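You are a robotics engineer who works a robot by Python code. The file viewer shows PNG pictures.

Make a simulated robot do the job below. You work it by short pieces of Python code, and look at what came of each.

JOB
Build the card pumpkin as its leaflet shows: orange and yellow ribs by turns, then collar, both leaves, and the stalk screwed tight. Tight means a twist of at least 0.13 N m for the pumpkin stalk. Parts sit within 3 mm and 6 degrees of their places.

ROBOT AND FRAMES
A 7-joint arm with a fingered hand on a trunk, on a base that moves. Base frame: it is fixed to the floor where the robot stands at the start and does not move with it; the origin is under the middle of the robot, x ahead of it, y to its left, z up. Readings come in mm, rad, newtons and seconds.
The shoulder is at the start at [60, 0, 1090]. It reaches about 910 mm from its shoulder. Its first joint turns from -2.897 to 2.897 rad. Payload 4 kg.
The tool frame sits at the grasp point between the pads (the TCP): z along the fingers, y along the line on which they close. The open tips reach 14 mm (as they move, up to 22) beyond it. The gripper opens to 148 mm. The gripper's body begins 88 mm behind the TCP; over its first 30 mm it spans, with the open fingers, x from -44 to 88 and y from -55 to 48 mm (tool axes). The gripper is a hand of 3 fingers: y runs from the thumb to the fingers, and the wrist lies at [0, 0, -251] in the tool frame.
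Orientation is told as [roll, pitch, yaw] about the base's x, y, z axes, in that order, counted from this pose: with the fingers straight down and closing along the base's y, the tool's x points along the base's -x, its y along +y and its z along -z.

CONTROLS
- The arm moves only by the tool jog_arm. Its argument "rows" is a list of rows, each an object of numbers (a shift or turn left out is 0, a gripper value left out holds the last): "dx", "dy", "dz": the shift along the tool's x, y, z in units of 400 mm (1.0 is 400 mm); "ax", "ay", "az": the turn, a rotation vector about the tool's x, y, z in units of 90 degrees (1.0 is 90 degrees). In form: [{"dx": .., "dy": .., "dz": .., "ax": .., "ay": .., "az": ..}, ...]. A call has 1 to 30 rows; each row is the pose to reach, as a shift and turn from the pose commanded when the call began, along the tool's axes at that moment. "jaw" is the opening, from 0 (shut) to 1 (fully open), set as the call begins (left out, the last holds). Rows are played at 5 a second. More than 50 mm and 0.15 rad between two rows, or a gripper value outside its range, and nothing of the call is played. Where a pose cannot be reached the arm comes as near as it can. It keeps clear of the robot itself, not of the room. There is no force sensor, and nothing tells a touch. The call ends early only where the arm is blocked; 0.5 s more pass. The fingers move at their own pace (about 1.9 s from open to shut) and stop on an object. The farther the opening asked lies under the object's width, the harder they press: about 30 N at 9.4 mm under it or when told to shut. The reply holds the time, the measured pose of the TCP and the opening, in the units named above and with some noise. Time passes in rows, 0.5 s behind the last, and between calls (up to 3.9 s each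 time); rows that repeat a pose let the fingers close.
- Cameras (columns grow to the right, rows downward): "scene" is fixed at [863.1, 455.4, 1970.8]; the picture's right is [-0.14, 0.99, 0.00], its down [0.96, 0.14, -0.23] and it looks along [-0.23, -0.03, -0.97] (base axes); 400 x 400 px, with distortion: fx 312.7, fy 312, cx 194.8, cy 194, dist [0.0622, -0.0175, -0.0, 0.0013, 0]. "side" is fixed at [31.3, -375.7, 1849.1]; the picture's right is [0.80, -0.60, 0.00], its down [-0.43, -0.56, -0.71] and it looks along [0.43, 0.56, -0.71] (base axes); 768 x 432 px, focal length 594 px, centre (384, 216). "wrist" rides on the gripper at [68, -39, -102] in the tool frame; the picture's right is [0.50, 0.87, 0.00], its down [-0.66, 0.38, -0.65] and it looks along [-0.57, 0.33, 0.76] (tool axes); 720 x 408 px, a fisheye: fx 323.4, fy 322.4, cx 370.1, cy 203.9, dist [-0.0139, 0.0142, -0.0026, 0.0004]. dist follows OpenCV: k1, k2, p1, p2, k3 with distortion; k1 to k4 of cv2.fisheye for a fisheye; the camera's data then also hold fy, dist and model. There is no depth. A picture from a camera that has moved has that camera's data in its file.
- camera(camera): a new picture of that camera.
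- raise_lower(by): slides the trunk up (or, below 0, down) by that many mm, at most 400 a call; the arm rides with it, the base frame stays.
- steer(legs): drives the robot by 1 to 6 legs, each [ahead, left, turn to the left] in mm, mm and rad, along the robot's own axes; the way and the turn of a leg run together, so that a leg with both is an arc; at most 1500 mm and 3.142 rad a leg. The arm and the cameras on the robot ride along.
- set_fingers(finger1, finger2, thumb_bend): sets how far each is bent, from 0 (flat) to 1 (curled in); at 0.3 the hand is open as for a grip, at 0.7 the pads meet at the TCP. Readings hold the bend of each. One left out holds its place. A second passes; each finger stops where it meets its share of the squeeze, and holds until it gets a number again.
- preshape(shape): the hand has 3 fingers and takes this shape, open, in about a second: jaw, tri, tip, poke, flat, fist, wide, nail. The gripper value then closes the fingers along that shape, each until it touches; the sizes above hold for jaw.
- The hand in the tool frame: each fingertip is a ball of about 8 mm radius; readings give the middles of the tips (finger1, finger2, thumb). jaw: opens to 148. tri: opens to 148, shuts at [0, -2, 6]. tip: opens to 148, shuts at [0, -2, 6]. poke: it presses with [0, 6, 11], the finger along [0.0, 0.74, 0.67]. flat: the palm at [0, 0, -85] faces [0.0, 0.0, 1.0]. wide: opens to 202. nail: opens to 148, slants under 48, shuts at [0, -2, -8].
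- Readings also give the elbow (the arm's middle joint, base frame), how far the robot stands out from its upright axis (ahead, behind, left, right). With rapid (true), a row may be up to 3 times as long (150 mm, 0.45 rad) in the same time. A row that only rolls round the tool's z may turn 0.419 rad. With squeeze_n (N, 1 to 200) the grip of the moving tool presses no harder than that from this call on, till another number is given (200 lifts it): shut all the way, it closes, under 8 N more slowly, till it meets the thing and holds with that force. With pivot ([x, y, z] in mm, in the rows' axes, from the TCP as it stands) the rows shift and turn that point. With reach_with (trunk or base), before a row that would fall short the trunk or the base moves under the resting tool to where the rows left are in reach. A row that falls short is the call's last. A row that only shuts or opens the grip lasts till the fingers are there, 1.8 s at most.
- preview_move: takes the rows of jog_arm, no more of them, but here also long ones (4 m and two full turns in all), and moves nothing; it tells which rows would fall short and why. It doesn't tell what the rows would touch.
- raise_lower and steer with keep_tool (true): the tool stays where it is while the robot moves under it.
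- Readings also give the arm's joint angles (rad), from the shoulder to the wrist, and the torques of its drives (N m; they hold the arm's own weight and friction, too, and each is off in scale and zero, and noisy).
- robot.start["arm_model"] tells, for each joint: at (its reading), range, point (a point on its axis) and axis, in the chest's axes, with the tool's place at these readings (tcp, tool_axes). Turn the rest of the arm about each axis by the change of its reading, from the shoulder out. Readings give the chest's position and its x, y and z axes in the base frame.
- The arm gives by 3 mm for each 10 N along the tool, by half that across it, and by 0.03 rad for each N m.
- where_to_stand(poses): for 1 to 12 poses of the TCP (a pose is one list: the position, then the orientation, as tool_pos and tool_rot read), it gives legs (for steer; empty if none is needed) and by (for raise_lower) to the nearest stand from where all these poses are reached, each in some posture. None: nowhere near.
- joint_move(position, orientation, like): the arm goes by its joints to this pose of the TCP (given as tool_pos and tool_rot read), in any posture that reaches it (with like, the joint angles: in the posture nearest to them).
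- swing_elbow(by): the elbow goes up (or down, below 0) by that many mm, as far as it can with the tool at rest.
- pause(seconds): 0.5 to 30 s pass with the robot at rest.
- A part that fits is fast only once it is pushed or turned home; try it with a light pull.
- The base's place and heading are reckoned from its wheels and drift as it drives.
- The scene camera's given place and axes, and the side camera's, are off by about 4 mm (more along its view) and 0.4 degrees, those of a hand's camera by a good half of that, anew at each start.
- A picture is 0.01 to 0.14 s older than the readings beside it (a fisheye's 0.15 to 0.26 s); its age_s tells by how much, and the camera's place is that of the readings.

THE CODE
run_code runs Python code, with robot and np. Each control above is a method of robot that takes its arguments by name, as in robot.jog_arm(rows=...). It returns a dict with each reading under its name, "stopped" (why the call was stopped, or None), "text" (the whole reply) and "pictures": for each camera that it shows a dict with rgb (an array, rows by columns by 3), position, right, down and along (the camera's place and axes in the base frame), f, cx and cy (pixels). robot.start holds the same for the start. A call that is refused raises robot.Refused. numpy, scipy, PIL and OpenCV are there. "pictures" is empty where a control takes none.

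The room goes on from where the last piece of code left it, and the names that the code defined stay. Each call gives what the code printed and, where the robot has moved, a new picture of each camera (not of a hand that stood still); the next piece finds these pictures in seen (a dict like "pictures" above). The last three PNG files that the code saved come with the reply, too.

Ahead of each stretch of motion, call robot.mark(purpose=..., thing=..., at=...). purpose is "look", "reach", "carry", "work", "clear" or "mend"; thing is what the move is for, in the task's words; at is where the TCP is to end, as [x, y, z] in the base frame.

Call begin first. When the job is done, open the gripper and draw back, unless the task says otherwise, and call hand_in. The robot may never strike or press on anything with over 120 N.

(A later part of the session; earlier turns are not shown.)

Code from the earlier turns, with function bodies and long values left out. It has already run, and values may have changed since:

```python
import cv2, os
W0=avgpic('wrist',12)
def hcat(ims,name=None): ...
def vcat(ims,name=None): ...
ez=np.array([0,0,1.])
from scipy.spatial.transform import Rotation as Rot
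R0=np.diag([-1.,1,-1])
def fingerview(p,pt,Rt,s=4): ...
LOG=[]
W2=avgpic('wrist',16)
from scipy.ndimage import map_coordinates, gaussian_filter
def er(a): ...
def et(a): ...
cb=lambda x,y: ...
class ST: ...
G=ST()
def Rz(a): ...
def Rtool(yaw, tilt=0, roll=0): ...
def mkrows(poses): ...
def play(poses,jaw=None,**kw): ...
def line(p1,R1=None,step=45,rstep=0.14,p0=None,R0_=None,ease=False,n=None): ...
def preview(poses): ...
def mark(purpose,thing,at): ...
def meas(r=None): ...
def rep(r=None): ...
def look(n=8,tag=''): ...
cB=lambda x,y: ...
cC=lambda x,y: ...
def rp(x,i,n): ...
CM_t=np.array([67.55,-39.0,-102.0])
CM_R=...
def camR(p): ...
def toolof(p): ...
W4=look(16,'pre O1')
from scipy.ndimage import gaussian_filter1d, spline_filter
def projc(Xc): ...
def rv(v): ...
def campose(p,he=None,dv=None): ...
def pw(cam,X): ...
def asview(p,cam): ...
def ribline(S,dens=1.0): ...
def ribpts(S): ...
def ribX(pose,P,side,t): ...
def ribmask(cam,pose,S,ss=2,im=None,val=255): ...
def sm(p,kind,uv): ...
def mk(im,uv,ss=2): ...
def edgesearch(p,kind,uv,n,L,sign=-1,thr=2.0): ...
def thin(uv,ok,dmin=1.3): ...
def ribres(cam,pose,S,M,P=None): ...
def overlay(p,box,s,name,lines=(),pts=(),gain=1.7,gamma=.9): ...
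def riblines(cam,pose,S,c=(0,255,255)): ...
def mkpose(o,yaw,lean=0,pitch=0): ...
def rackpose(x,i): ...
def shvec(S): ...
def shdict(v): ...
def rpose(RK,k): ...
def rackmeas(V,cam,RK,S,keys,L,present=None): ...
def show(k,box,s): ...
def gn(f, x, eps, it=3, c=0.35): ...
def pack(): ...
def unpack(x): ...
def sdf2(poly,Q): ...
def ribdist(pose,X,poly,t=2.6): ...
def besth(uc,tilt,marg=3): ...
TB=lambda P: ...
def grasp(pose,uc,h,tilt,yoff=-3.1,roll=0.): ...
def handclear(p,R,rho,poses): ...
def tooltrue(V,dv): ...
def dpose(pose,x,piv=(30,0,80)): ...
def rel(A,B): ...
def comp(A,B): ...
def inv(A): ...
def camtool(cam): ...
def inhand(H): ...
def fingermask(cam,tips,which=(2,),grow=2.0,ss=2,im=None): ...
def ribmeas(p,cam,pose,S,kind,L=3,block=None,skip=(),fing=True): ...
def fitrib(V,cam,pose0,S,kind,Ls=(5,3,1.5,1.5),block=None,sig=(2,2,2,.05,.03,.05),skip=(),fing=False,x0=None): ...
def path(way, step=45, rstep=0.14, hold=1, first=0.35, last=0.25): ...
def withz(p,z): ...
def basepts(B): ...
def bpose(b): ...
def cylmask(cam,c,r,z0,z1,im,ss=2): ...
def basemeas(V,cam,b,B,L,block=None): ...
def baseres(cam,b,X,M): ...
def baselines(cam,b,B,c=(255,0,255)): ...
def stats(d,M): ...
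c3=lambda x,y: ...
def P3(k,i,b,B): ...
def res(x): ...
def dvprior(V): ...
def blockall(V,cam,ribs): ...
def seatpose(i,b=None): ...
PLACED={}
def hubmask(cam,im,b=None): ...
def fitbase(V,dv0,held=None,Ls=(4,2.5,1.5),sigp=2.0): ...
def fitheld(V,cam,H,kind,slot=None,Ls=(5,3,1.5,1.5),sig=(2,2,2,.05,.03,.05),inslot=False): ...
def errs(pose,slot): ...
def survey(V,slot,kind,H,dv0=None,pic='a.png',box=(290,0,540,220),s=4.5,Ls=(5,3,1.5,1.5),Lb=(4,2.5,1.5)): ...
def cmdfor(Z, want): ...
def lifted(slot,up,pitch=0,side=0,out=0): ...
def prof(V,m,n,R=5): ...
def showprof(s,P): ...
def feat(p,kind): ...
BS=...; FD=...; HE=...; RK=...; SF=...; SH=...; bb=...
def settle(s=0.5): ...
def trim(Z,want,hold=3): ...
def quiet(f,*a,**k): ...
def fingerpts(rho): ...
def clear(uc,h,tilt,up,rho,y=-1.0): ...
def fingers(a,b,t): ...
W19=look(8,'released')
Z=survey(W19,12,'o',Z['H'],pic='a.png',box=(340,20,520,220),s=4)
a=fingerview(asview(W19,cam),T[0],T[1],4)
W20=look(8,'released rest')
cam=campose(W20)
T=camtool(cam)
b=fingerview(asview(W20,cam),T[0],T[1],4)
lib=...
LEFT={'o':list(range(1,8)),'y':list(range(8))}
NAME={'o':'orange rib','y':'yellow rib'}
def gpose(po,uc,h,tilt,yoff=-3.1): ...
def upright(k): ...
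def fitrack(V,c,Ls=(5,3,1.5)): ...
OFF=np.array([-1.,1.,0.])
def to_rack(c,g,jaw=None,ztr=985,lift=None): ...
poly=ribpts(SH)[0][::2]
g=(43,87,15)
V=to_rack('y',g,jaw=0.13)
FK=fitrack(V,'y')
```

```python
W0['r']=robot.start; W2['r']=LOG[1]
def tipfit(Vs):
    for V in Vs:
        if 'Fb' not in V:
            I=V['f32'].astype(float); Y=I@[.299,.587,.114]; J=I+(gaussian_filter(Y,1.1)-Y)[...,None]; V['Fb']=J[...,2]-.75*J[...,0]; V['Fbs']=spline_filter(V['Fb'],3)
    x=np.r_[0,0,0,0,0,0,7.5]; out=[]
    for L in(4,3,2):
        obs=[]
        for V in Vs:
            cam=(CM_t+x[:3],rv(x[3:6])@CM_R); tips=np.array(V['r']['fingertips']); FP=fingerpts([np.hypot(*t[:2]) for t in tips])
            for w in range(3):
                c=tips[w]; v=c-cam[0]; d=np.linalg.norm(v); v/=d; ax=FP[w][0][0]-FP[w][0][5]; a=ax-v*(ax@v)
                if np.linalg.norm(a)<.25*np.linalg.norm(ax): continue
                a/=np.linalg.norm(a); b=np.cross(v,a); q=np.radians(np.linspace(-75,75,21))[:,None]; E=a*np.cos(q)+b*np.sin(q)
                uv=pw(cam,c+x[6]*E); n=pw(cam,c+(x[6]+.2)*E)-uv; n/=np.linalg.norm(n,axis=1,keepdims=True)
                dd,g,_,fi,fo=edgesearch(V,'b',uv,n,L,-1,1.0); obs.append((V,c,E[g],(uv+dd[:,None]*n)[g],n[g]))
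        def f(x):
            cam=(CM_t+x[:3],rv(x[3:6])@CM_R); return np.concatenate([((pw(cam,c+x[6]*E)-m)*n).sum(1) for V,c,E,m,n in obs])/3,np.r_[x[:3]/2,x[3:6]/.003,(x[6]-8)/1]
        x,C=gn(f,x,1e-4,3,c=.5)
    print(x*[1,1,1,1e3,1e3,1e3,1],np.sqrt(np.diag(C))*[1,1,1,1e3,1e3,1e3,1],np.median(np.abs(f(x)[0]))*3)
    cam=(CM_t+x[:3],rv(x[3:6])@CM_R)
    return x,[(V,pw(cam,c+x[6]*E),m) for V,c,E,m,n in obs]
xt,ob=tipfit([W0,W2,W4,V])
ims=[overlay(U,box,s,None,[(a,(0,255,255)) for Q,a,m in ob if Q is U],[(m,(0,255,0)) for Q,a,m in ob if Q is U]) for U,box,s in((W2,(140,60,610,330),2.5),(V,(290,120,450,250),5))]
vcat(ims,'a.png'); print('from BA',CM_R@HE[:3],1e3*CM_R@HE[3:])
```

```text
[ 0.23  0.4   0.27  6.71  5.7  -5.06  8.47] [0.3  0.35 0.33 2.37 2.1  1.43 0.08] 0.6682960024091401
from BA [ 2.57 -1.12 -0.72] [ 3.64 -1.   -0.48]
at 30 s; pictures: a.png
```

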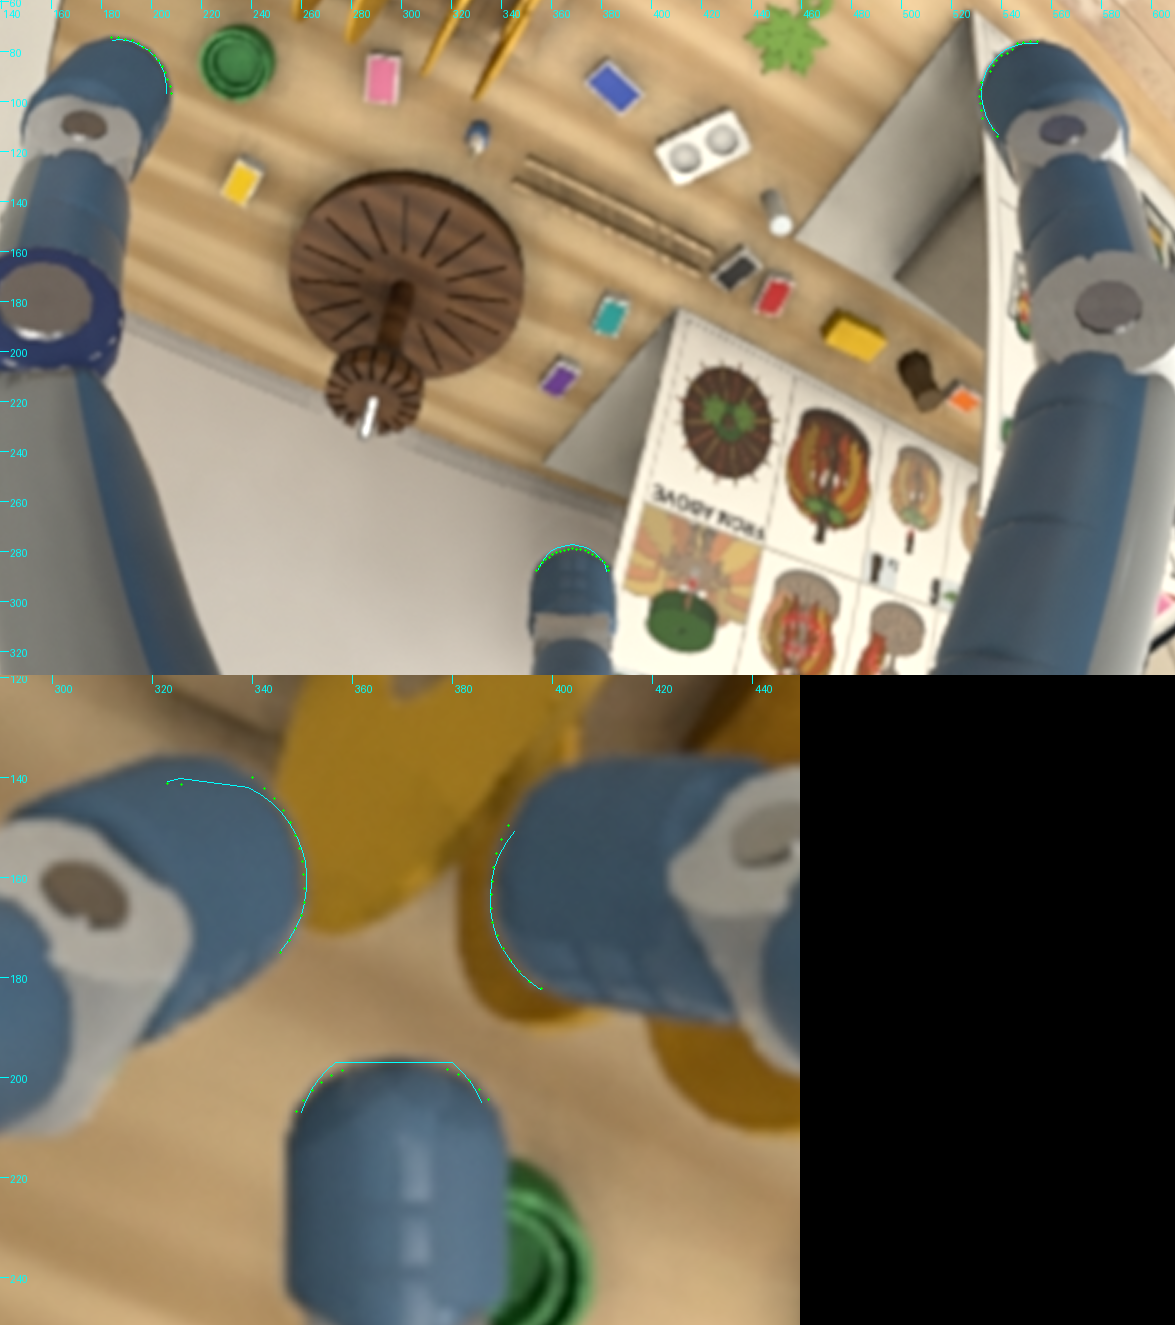

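```python
lib=r'''
PIN=np.array([-1.4,-2.7,5.1])
def gpose(po,uc,h,tilt):
    o,R=po; yaw=np.arctan2(R[1,0],R[0,0]); Rt=Rtool(yaw,np.radians(tilt))
    return o+uc*R[:,0]+h*R[:,2]-Rt@PIN,Rt
def inhand(H):
    g=H[1].T@(PIN-H[0]); return 'pinch (u,n,h) %s  rot(deg) %s'%(g,np.degrees(Rot.from_matrix(R0.T@H[1].T).as_rotvec()*-1))
SQ=6
def pick(c,g,FK,sq=None):
    k=(c,LEFT[c][0]); u=upright(k); lean=RK[c]['j'][k[1],2]; mid=lean-np.sign(lean)*min(abs(lean),.027)
    want=gpose((u[0]+mid*92*u[1][:,1],u[1]),*g); p,R=comp(comp(want,inv(FK['T'])),FK['cmd']); n=u[1][:,1]*(lean-mid)*92
    mark('reach',NAME[c],p)
    r=play([(p+.8*n+28*ez,R),(p+.8*n+13*ez,R),(p+.5*n+3*ez,R),(p+.25*n,R)],jaw=0.13 if abs(G.jaw-.13)>.005 else None)
    r=play([(G.p,G.R)],jaw=0.0,squeeze_n=sq or SQ); rep()
    return rel(want,u)
'''
open('lib13.py','w').write(lib); exec(lib)
H=pick('y',g,FK)
settle(); rep()
V=look(8,'grip y0'); cam=campose(V,dv=dvprior(V)); B=fingermask(cam,V['r']['fingertips'])
for i in range(1,8): ribmask(cam,comp(comp(camtool(cam),H),rel(upright(('y',0)),rpose(RK,('y',i)))),SH,im=B)
B=np.where(cv2.resize(feat(V,'f'),None,fx=2,fy=2)>.5,fingermask(cam,V['r']['fingertips']),B).astype(np.uint8)
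F=fitrib(V,cam,comp(camtool(cam),H),SH,'y',block=B); print(F['n'],F['med'],inhand(H),'|',inhand(rel(camtool(cam),F['pose'])))
overlay(V,(290,30,500,230),4.5,'a.png',riblines(cam,F['pose'],SH)[1:],[(F['M']['m'],(0,255,0))])
```

```text
t 32.0 stop None pos [721.5  15.1 908.7] err [-0.71 -1.11 -0.25] rot err(mrad) [-5.8  -2.04 -0.75] w 1.4 bend [0.7, 0.69, 0.69] 
  tips [[6.1, 4.9, 7.4], [-8.9, 4.6, 6.1], [0.4, -11.1, 6.5]] q [0.218, 0.812, -0.337, 1.609, 0.143, 0.988, -2.157] tq [-0.2, -11.18, -1.58, -4.25, -0.11, 0.14, 0.04] trunk 5.0
t 32.5 stop None pos [721.5  15.1 908.4] err [-0.71 -1.11 -0.55] rot err(mrad) [-5.8  -2.04 -0.75] w 1.4 bend [0.7, 0.7, 0.7] 
  tips [[5.9, 4.7, 5.1], [-7.4, 5.1, 6.6], [0.9, -9.6, 6.0]] q [0.218, 0.812, -0.337, 1.609, 0.143, 0.988, -2.157] tq [-0.47, -11.4, -1.73, -4.26, -0.14, 0.23, 0.06] trunk 5.0
164 0.15883189633351819 pinch (u,n,h) [43.    0.39 87.  ]  rot(deg) [ -0. -15.   0.] | pinch (u,n,h) [42.18 -1.66 86.99]  rot(deg) [  1.48 -14.85   0.01]
at 33 s; pictures: scene, wrist, side, a.png
```

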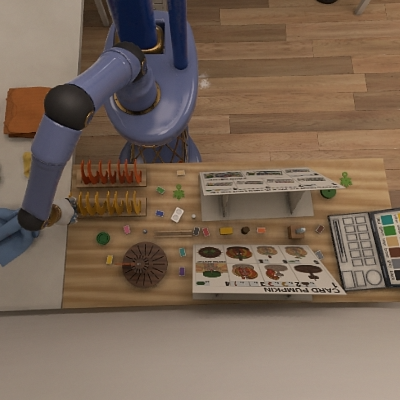

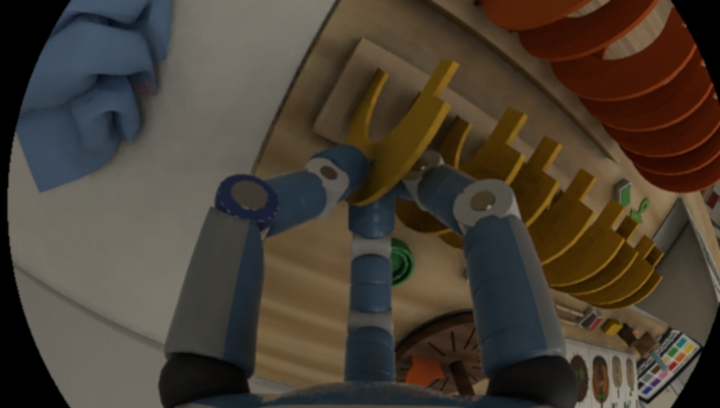

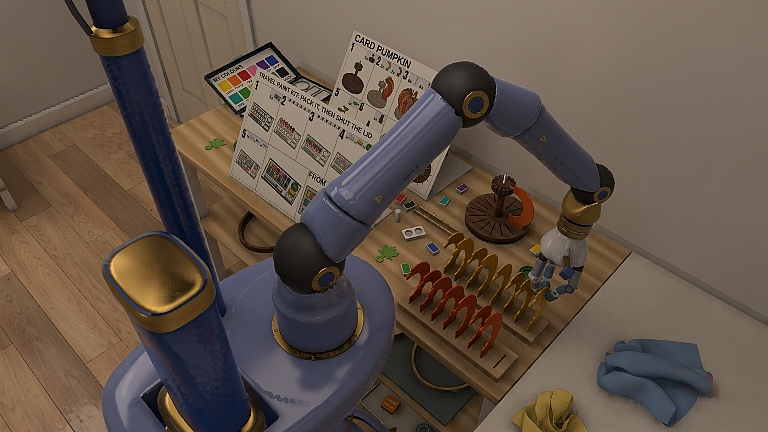

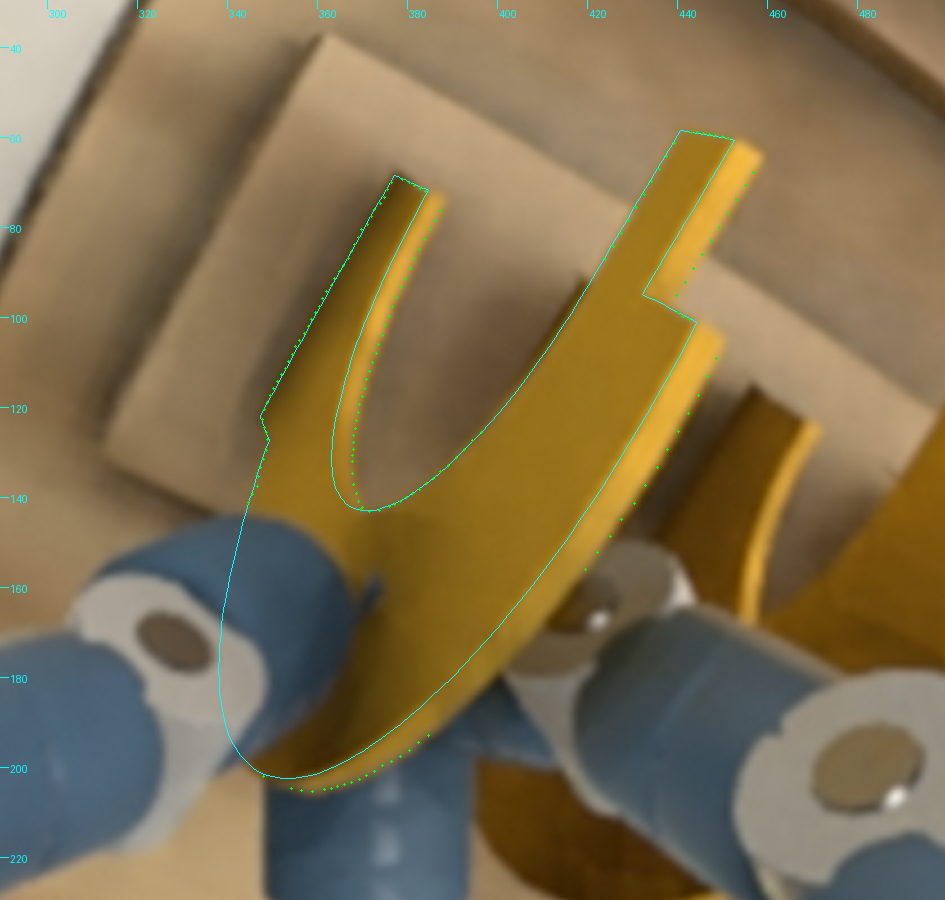

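```python
lib=r'''
SHOULDER=np.array([300.3,179.4,1149.7])
HOME=-1.0
OFFS=[]   # (tool R, tool-cmd, rot err) seen at the pumpkin
def offpred(R):
    a0=np.array([2.57,-1.12,-.72,-.5,-1.2,-.7])
    if not OFFS: return R@a0[:3]+a0[3:],np.zeros(3)
    w=np.array([np.exp(-(Rot.from_matrix(R@o[0].T).magnitude()/.8)**2)+1e-4 for o in OFFS]); w/=w.sum()
    res=sum(k*(o[1]-o[0]@a0[:3]-a0[3:]) for k,o in zip(w,OFFS))
    return R@a0[:3]+a0[3:]+res,sum(k*o[2] for k,o in zip(w,OFFS))
def cyld(X,c,r,z0,z1):
    a=np.linalg.norm(X[:,:2]-c[:2],axis=1)-r; b=np.maximum(c[2]+z0-X[:,2],X[:,2]-c[2]-z1); return np.hypot(np.maximum(a,0),np.maximum(b,0))+np.minimum(np.maximum(a,b),0)
def obstacles(skip=None):
    return [((c,i),rpose(RK,(c,i))) for c in'oy' for i in LEFT[c] if (c,i)!=skip]+[(i,seatpose(i)) for i in PLACED if i!=skip]
def dense(P,n=4):
    out=[]; prev=(G.p,G.R)
    for p,R in P:
        v=Rot.from_matrix(prev[1].T@R).as_rotvec()
        out+=[(prev[0]+(p-prev[0])*t,prev[1]@rv(v*t)) for t in np.arange(1,n+1)/n]; prev=(p,R)
    return out
def check(P,H=None,rho=(10,10,10),skip=None,off=None):
    pl=ribpts(SH)[0][::3]; RP=ribpts(SF)[0][::4]; obs=obstacles(skip); FPt=fingerpts(rho); Q=np.vstack([q for q,r in FPt]); rad=np.concatenate([r for q,r in FPt]); worst={}; reach=0
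    for p,R in dense(P):
        reach=max(reach,np.linalg.norm(p-251*R[:,2]-SHOULDER)); p=p+(offpred(R)[0] if off is None else off)
        items=[('hand',p+(Q+PIN*[1,0,0])@R.T,rad)]
        if H is not None: items.append(('rib',ribX(comp((p,R),H),RP,0,0),1.3))
        for nm,X,r in items:
            for k,po in obs:
                if np.linalg.norm(X.mean(0)[:2]-(po[0]+25*po[1][:,0])[:2])<130:
                    d=(ribdist(po,X,pl)-r).min(); key=(nm,'rack' if isinstance(k,tuple) else 'placed')
                    if d<worst.get(key,(1e9,))[0]: worst[key]=(round(float(d),1),round(float(p[2])))
            d=min((cyld(X,bb[:3],BS['Rh'],BS['H']-13,BS['H'])-r).min(),(cyld(X,bb[:3],3,BS['H'],BS['H']+30)-r).min())
            if d<worst.get((nm,'hub'),(1e9,))[0]: worst[(nm,'hub')]=(round(float(d),1),round(float(p[2])))
    print('rows',len(P),'reach %.0f'%reach,worst); return worst,reach
def cmdat(want,H):
    p,R=comp(want,inv(H)); o,e=offpred(R); return p-o,rv(-e)@R
def turnway(Ra,Rb,n,turn=None):
    # orientations from Ra to Rb in n legs; the yaw turns by 'turn' (rad) if given
    ya=np.arctan2(-Ra[1,0],-Ra[0,0]); yb=np.arctan2(-Rb[1,0],-Rb[0,0]); d=(yb-ya+np.pi)%(2*np.pi)-np.pi
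    if turn is not None: d+=2*np.pi*np.round((turn-d)/(2*np.pi))
    A=Rz(-ya)@Ra; B=Rz(-yb)@Rb; v=Rot.from_matrix(A.T@B).as_rotvec()
    return [Rz(ya+d*t)@A@rv(v*t) for t in np.arange(1,n+1)/n]
def carryplan(slot,H,up,turn=None,lean=0,out=4,ztop=1078):
    pT,RT=cmdat(lifted(slot,up),H); a=bb[3]+slot*np.pi/8
    Rtop=rv(-et(a)*np.radians(lean))@RT; top=withz(pT+out*er(a),ztop); w1=withz(G.p,1062)
    way=[(withz(G.p,G.p[2]+14),G.R,3),(w1,G.R,40)]; Rs=turnway(G.R,Rtop,3,turn)
    for j in(1,2): way.append((w1+(top-w1)*j/3,Rs[j-1],0))
    way+=[(top,Rtop,26),(withz(pT+.6*out*er(a),995),RT,20),(pT,RT)]
    return path(way,hold=3,first=.12,last=.2)
'''
open('lib14.py','w').write(lib); exec(lib)
H=rel(camtool(cam),F['pose']); LEFT['y'].pop(0)
OFFS.append((Z['T'][1],np.array([-2.,1.2,0]),np.array([0,3e-3,2.5e-3])))
P=carryplan(13,H,FD+7); w,reach=check(P,H); preview(P)
```

```text
rows 21 reach 654 {('hand', 'rack'): (1.2, 911), ('hand', 'hub'): (27.4, 934), ('rib', 'rack'): (18.9, 1045), ('rib', 'hub'): (3.2, 982), ('hand', 'placed'): (8.4, 934), ('rib', 'placed'): (8.3, 934)}
every row is in reach
fingertips at the last pose, as now bent (base frame): [[911.0, 226.0, 930.0], [917.0, 215.0, 926.0], [901.0, 214.0, 927.0]]
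at 33 s; pictures: scene, wrist, side
```

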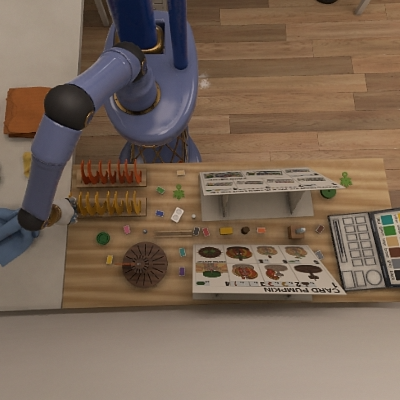

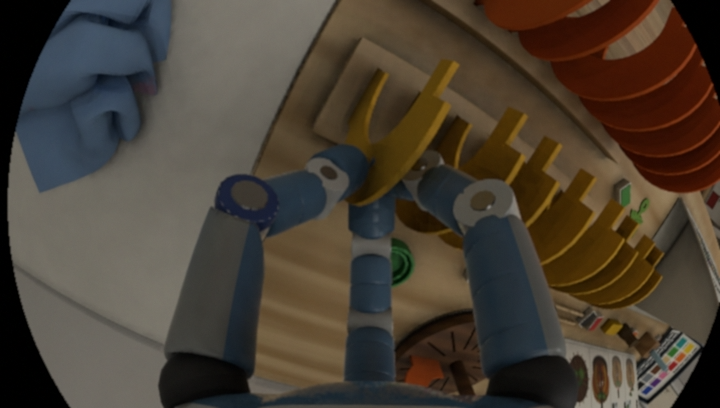

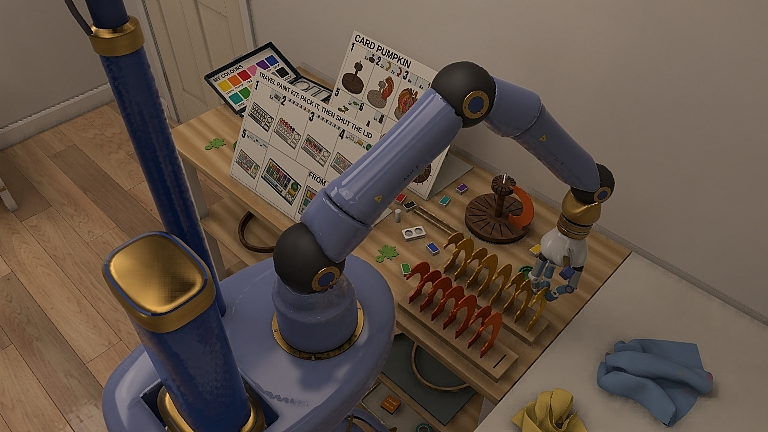

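```python
lib=r'''
def carryplan(slot,H,up,turn=None,lean=4,out=2,ztop=1078):
    pT,RT=cmdat(lifted(slot,up),H); a=bb[3]+slot*np.pi/8; L=lambda d:rv(-et(a)*np.radians(d))@RT
    Rtop=L(lean); top=withz(pT+out*er(a),ztop); w1=withz(G.p,1062)
    way=[(withz(G.p,G.p[2]+14),G.R,3),(w1,G.R,40)]; Rs=turnway(G.R,Rtop,3,turn)
    for j in(1,2): way.append((w1+(top-w1)*j/3,Rs[j-1],0))
    way+=[(top,Rtop,26),(withz(pT+out*er(a),978),L(2.5),15),(pT,RT)]
    return path(way,hold=3,first=.12,last=.2)
def noteoff(Z):
    T=Z['T']; OFFS.append((T[1],T[0]-Z['cmd'][0],Rot.from_matrix(T[1]@Z['cmd'][1].T).as_rotvec()))
'''
open('lib15.py','w').write(lib); exec(lib)
P=carryplan(13,H,FD+7); check(P,H)
mark('carry','yellow rib',P[-1][0]-19*ez); r=play(P); rep()
V=look(12,'hover 13'); Z=survey(V,13,'y',H,pic='a.png',box=(280,0,560,230),s=4,Ls=(8,5,3,1.5,1.5),Lb=(5,3,1.5))
```

```text
rows 21 reach 645 {('hand', 'rack'): (1.2, 911), ('hand', 'hub'): (27.4, 934), ('rib', 'rack'): (18.8, 1045), ('rib', 'hub'): (6.0, 982), ('hand', 'placed'): (8.4, 934), ('rib', 'placed'): (8.3, 934)}
t 36.8 stop None pos [909.1 220.4 931.5] err [-0.62  3.34 -1.96] rot err(mrad) [-1.53  1.48  1.01] w 1.4 bend [0.7, 0.7, 0.7] 
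  tips [[5.9, 4.7, 5.1], [-6.1, 5.3, 4.9], [-0.9, -9.9, 6.0]] q [0.028, 1.171, -0.4, 0.792, 0.607, 1.384, -0.759] tq [-0.35, -14.81, -1.53, -5.02, 0.36, 0.14, 0.08] trunk 5.0
base n 369 med 0.10 dv [ 0.05 -1.09 -0.22  0.53  0.22 -2.42] | rib n 145 med 0.11 pinch (u,n,h) [42.06 -1.13 86.62]  rot(deg) [ -4.46 -14.24   0.97]
 tool-cmd [-2.66  3.63 -1.  ]   off seat at footin,footout,tip,root,pinch: side [12.25 10.95  2.12  1.77  1.19] out [-3.34 -2.67] up [18.94 18.56 18.54]
at 37 s; pictures: scene, wrist, side, a.png
```

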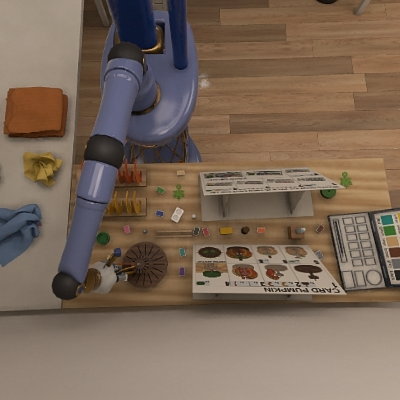

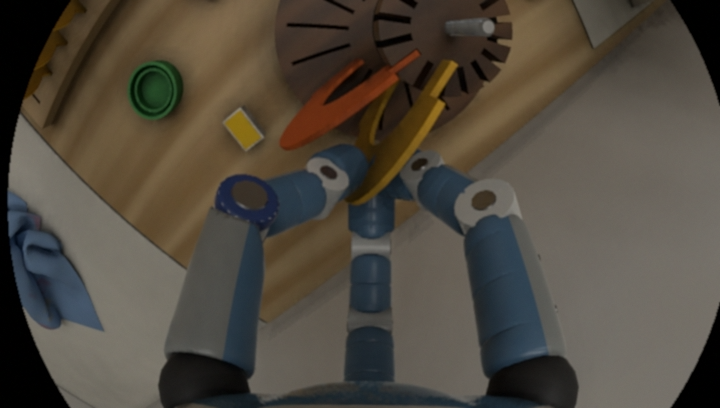

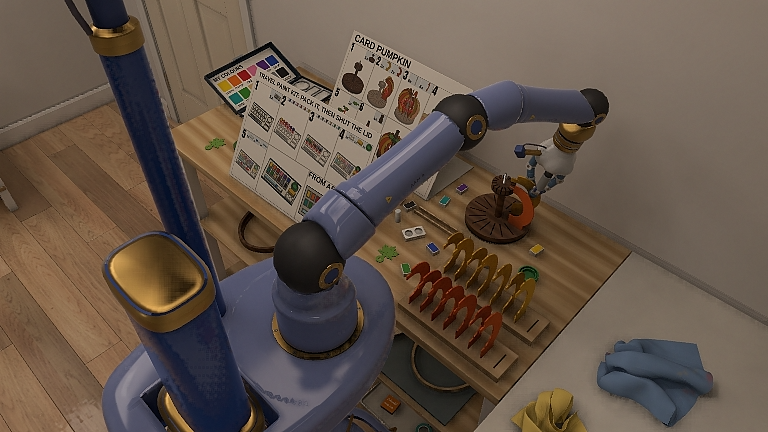

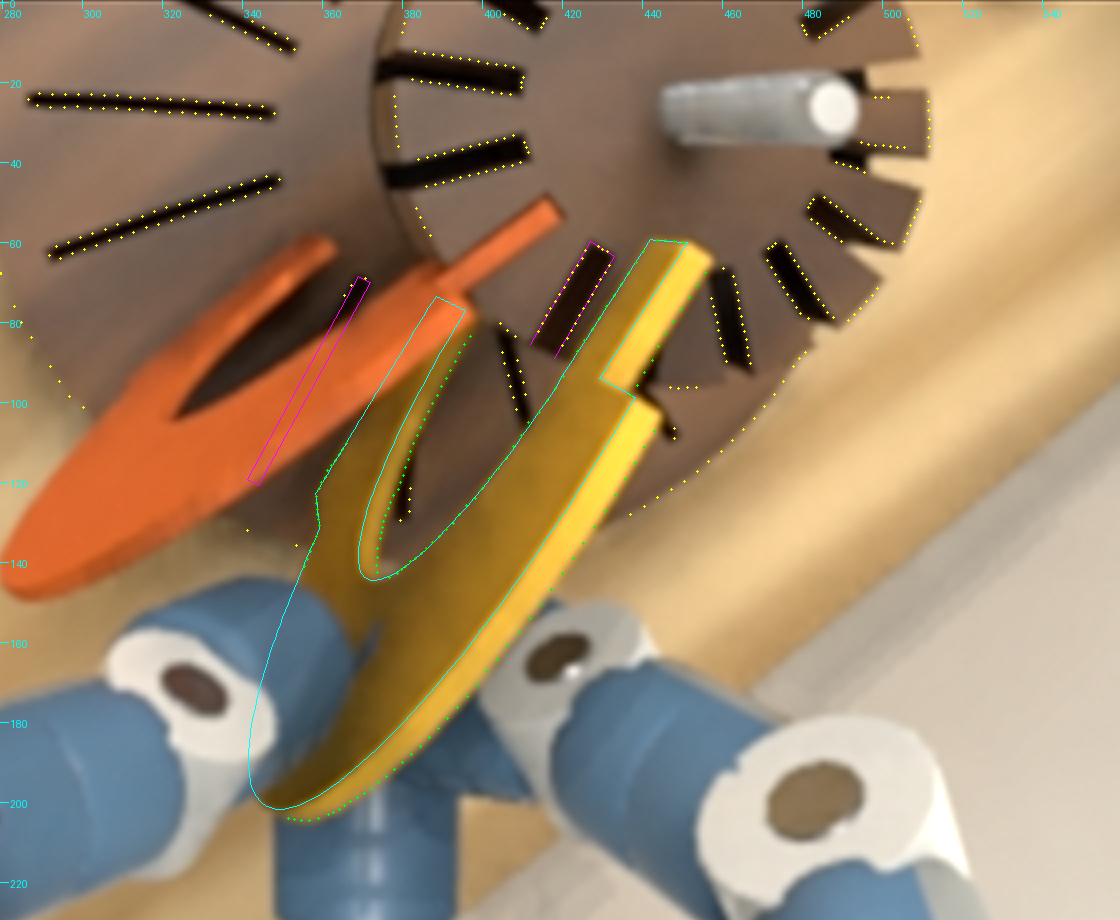

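```python
r=play([(G.p,G.R)]*4,jaw=0.0,squeeze_n=30); rep()
V=look(12,'hover 13b'); H=Z['H']
Hg=dpose(H,np.array([0,0,0,np.radians(-2),0,0]),(42,0,87))
Z=survey(V,13,'y',Hg,pic='a.png',box=(280,0,560,230),s=4,Ls=(8,5,3,1.5,1.5),Lb=(5,3,1.5))
```

```text
t 37.7 stop None pos [909.1 220.4 931.6] err [-0.62  3.34 -1.86] rot err(mrad) [-1.53  1.48  1.01] w 2.0 bend [0.71, 0.71, 0.69] 
  tips [[5.4, 5.1, 3.7], [-4.1, 3.9, 4.7], [0.6, -7.4, 4.9]] q [0.028, 1.171, -0.4, 0.792, 0.607, 1.384, -0.759] tq [-0.16, -14.36, -1.57, -5.4, 0.38, 0.19, 0.04] trunk 5.0
base n 374 med 0.10 dv [ 0.02 -1.01 -0.19  0.21  0.06 -2.46] | rib n 141 med 0.13 pinch (u,n,h) [42.02 -2.29 85.14]  rot(deg) [ -0.68 -14.27   0.07]
 tool-cmd [-2.68  3.67 -0.85]   off seat at footin,footout,tip,root,pinch: side [6.12 5.77 2.44 2.34 2.26] out [-3.44 -2.7 ] up [20.02 19.73 20.05]
at 38 s; pictures: scene, wrist, side, a.png
```

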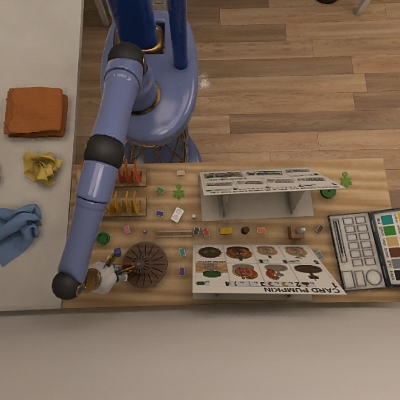

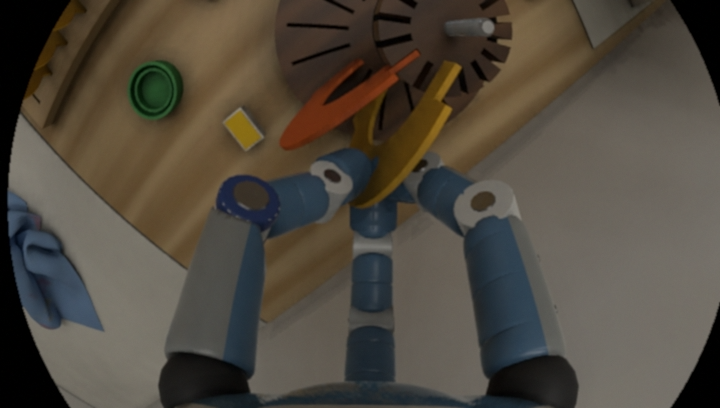

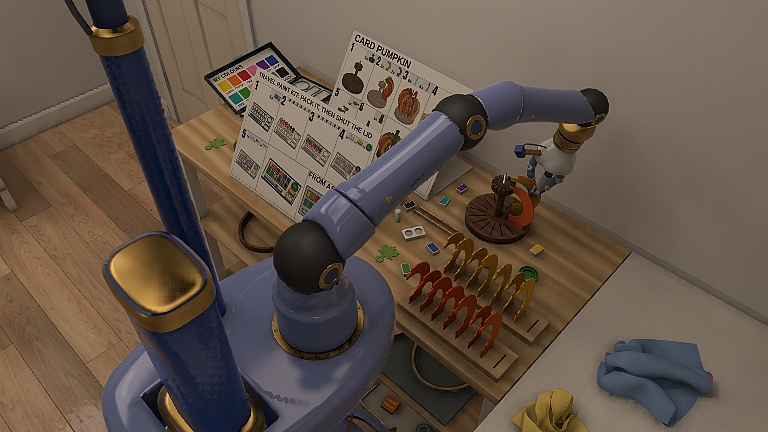

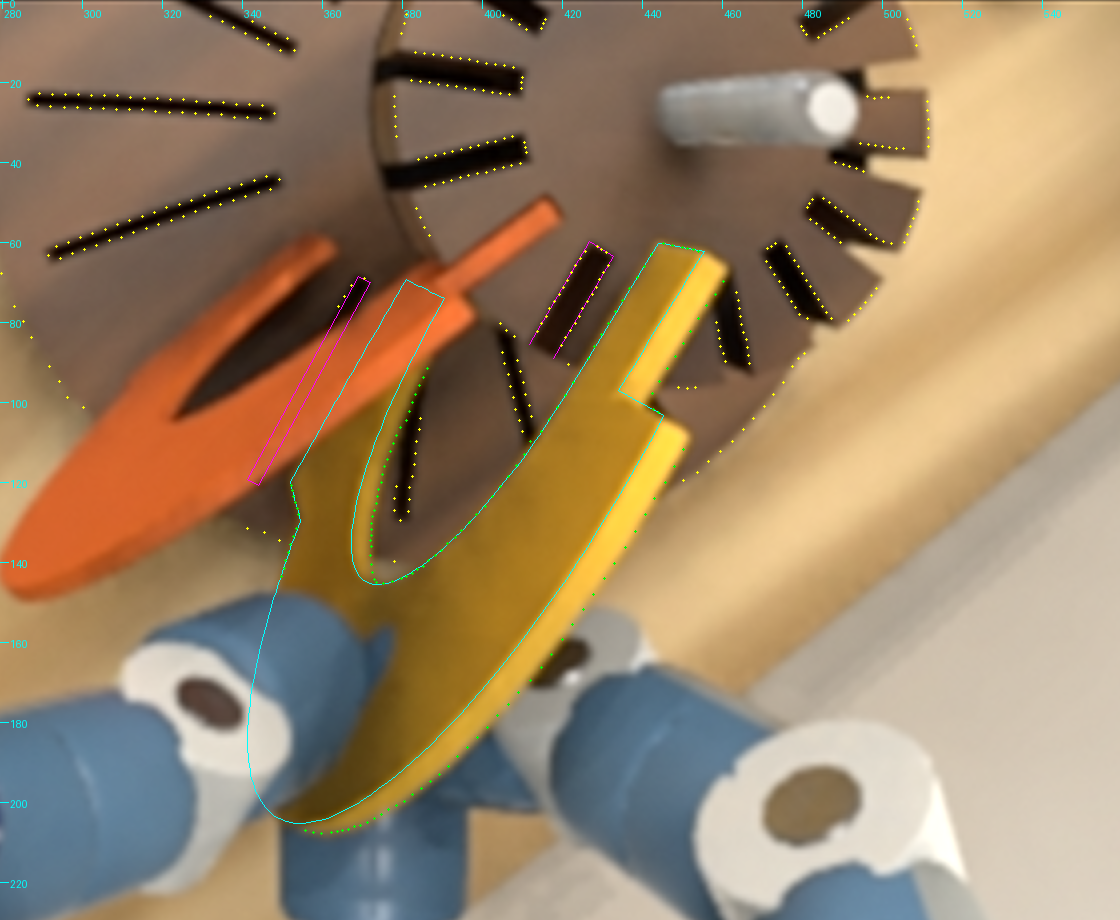

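```python
lib=r'''
def down(Z,slot,up,n=2,hold=3,**k):
    c=cmdfor(Z,lifted(slot,up,**k)); p0,R0_=G.p,G.R; P=[]
    v=Rot.from_matrix(R0_.T@c[1]).as_rotvec()
    # the sideways part comes first, so that the last bit of the way is straight down
    for j in range(1,n+1):
        t=j/n; s=min(1,1.0*j) ; P.append((np.r_[p0[:2]+(c[0][:2]-p0[:2])*s,p0[2]+(c[0][2]-p0[2])*t],R0_@rv(v*s)))
    print('move',c[0]-p0,1e3*Rot.from_matrix(c[1]@R0_.T).as_rotvec()); return play(P+P[-1:]*hold)
'''
open('lib16.py','w').write(lib); exec(lib)
SQ=30
down(Z,13,FD+2.5); rep()
V=look(12,'hover 13c'); Z=survey(V,13,'y',Z['H'],pic='a.png',box=(280,0,560,230),s=4)
```

```text
move [-0.39 -3.38 -5.05] [-23.95  27.14   8.98]
t 38.8 stop None pos [909.7 214.9 926.7] err [ 0.37  1.22 -1.71] rot err(mrad) [ 1.23 -3.3  -2.18] w 2.0 bend [0.71, 0.71, 0.69] 
  tips [[5.4, 5.1, 3.7], [-4.1, 3.9, 4.7], [0.6, -7.4, 4.9]] q [0.037, 1.211, -0.407, 0.726, 0.59, 1.428, -0.742] tq [-0.4, -14.67, -1.49, -5.15, 0.31, 0.17, 0.03] trunk 5.0
base n 357 med 0.09 dv [ 0.08 -0.82 -1.21  1.42 -1.16 -2.2 ] | rib n 143 med 0.13 pinch (u,n,h) [42.05 -2.35 85.21]  rot(deg) [ -0.57 -13.97  -0.13]
 tool-cmd [-2.31  1.87 -1.63]   off seat at footin,footout,tip,root,pinch: side [-0.36 -0.23 -0.63 -0.6  -0.45] out [1.07 1.75] up [14.03 13.78 14.12]
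at 39 s; pictures: scene, wrist, side, a.png
```

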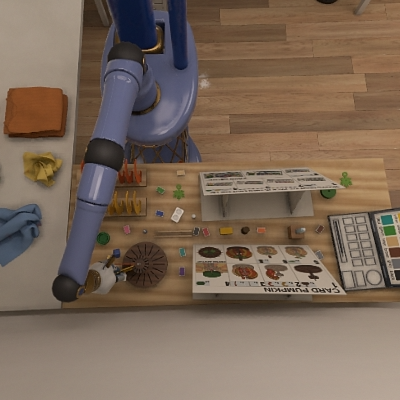

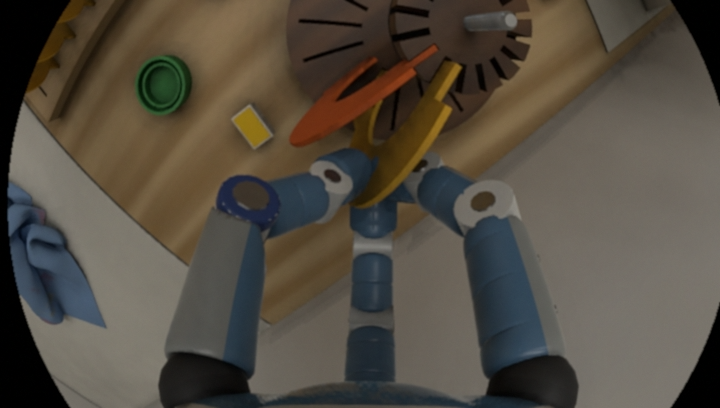

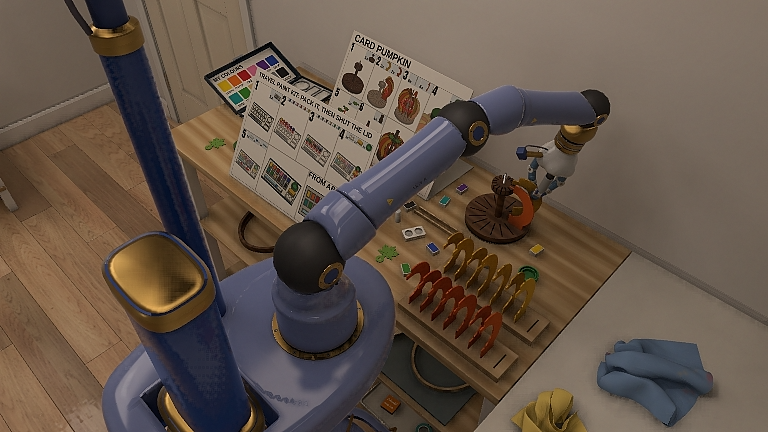

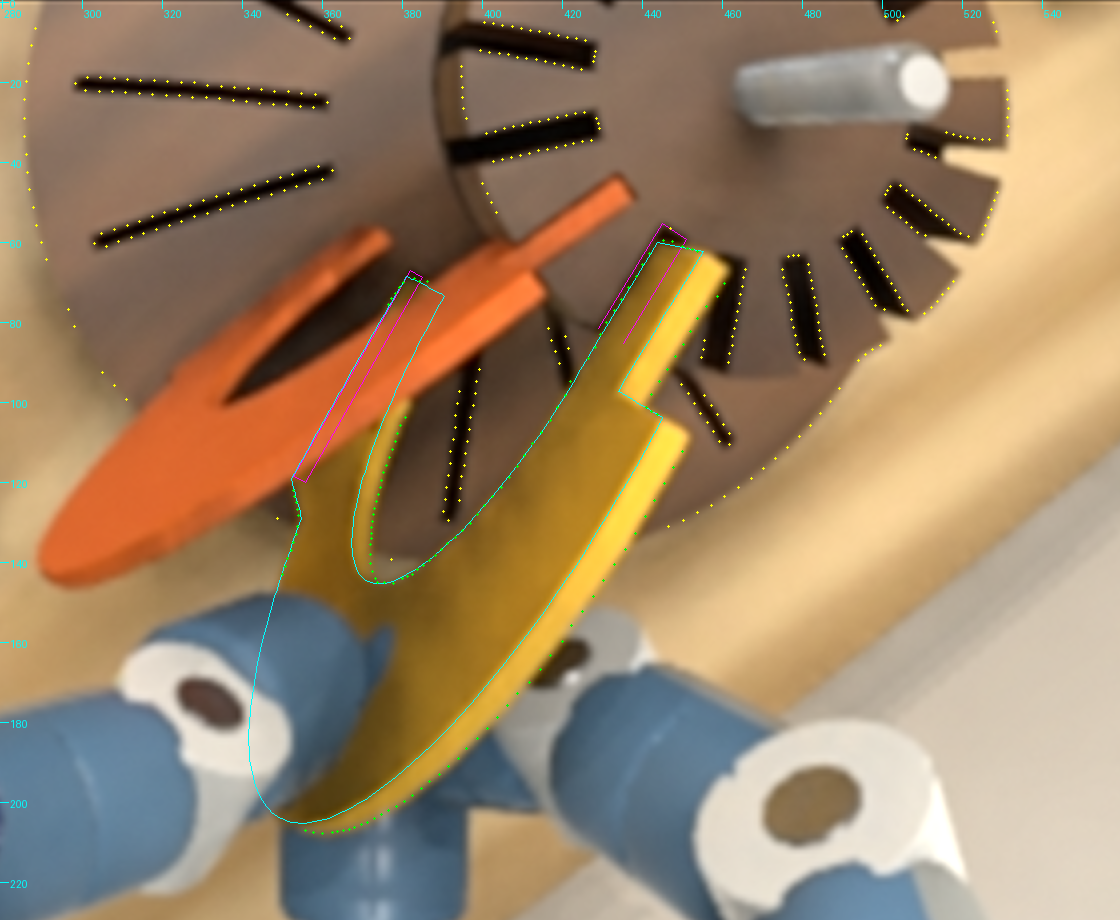

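```python
Zp=Z
c=cmdfor(Z,lifted(13,FD+1.0)); c2_=(c[0]-6*ez,c[1]); mark('work','yellow rib',c2_[0]-5*ez)
r=play([c,(c[0]-2.5*ez,c[1])]+[c2_]*4); rep()
V=look(12,'in 13'); Z=survey(V,13,'y',Z['H'],pic='a.png',box=(280,0,560,230),s=4)
```

```text
t 40.1 stop None pos [909.6 214.9 921.7] err [ 0.75 -0.5  -0.06] rot err(mrad) [-1.02 -2.63 -0.04] w 2.0 bend [0.71, 0.71, 0.69] 
  tips [[5.4, 5.1, 3.7], [-4.1, 3.9, 4.7], [0.6, -7.4, 4.9]] q [0.031, 1.215, -0.408, 0.737, 0.586, 1.412, -0.74] tq [-0.01, -14.64, -1.54, -4.93, 0.12, 0.25, 0.05] trunk 5.0
base n 357 med 0.09 dv [-0.44 -1.96 -1.1   0.56 -1.3  -1.07] | rib n 127 med 0.11 pinch (u,n,h) [42.09 -2.27 84.97]  rot(deg) [ -0.98 -13.14   0.31]
 tool-cmd [-2.22  0.68  0.05]   off seat at footin,footout,tip,root,pinch: side [ 0.2  -0.02 -0.37 -0.43 -0.61] out [-0.17  1.2 ] up [9.6  9.09 9.76]
at 40 s; pictures: scene, wrist, side, a.png
```

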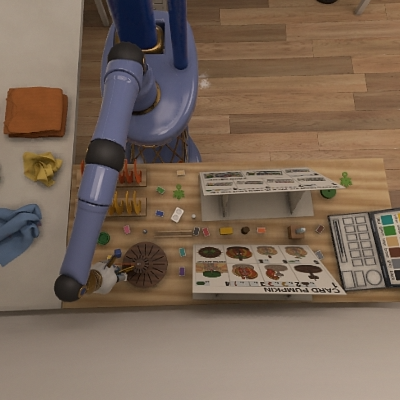

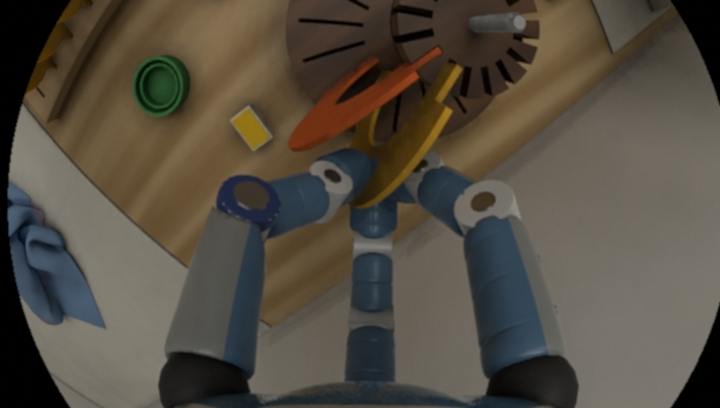

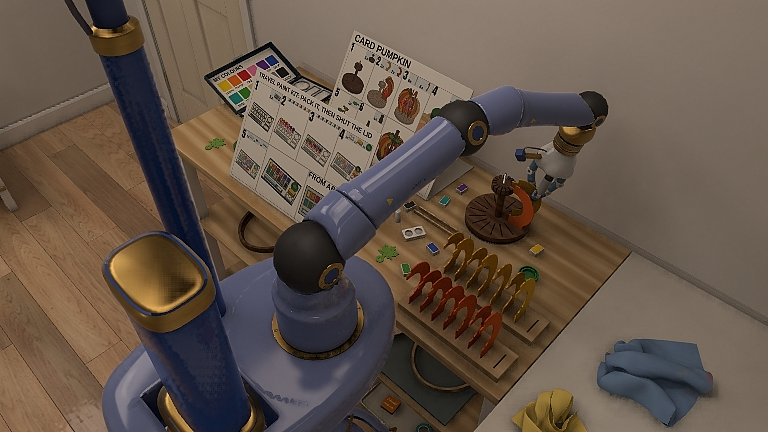

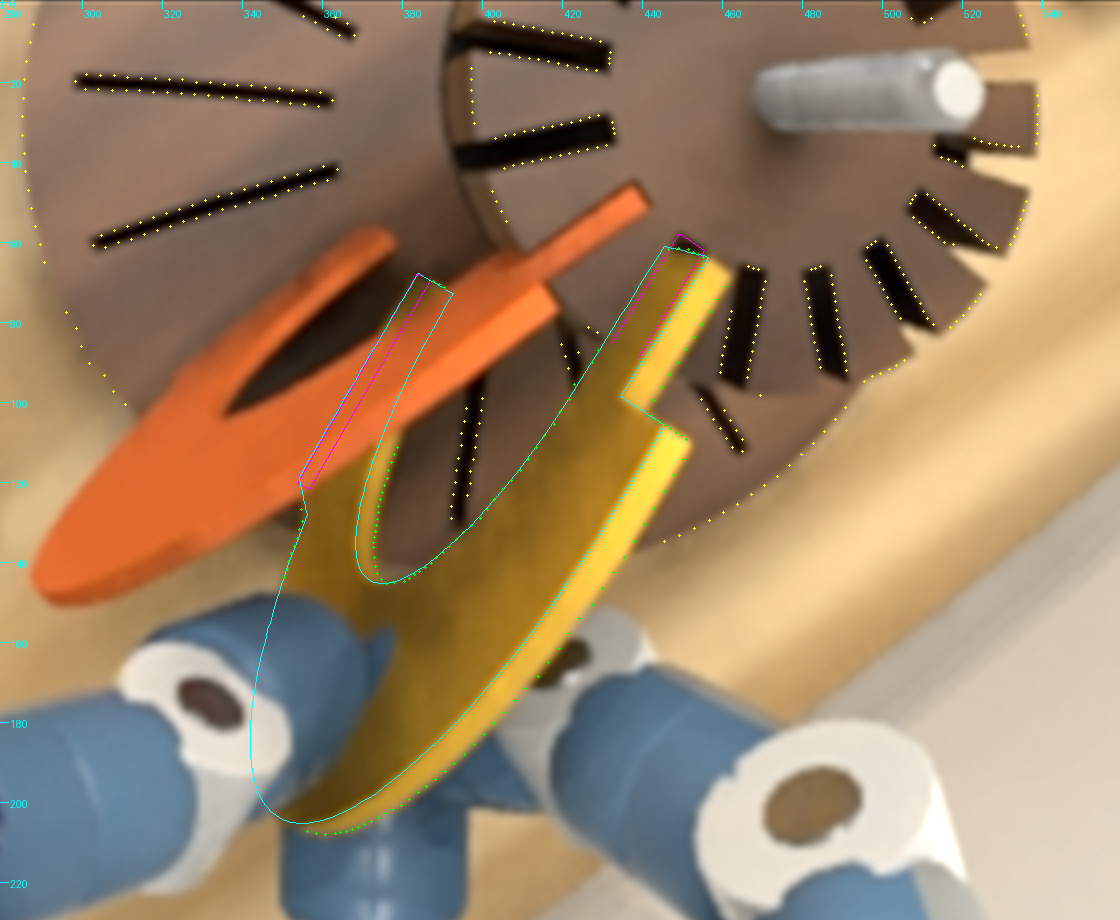

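```python
a=bb[3]+13*np.pi/8; p0=G.p.copy()
r=play([(p0+0.9*et(a)-0.4*er(a)+0.8*ez,G.R)]+[(p0+0.9*et(a)-0.4*er(a),G.R)]*4); rep()
V=look(12,'in 13b'); Z=survey(V,13,'y',Z['H'],pic='a.png',box=(340,20,520,160),s=6)
```

```text
t 41.2 stop None pos [909.  216.3 921. ] err [-0.42  0.1  -0.76] rot err(mrad) [-1.99 -0.95  0.44] w 2.0 bend [0.71, 0.71, 0.69] 
  tips [[5.4, 5.1, 3.7], [-4.1, 3.9, 4.7], [0.6, -7.4, 4.9]] q [0.03, 1.215, -0.408, 0.735, 0.585, 1.412, -0.738] tq [-0.16, -14.57, -1.49, -5.16, 0.28, 0.24, 0.05] trunk 5.0
base n 352 med 0.08 dv [ 0.66 -1.33 -0.57  1.8  -2.66 -2.34] | rib n 123 med 0.10 pinch (u,n,h) [42.06 -2.27 85.03]  rot(deg) [ -0.81 -13.63   0.21]
 tool-cmd [-2.69  0.5   0.08]   off seat at footin,footout,tip,root,pinch: side [ 0.23  0.1  -0.05 -0.09 -0.2 ] out [0.22 0.65] up [9.19 9.03 9.24]
at 41 s; pictures: scene, wrist, side, a.png
```

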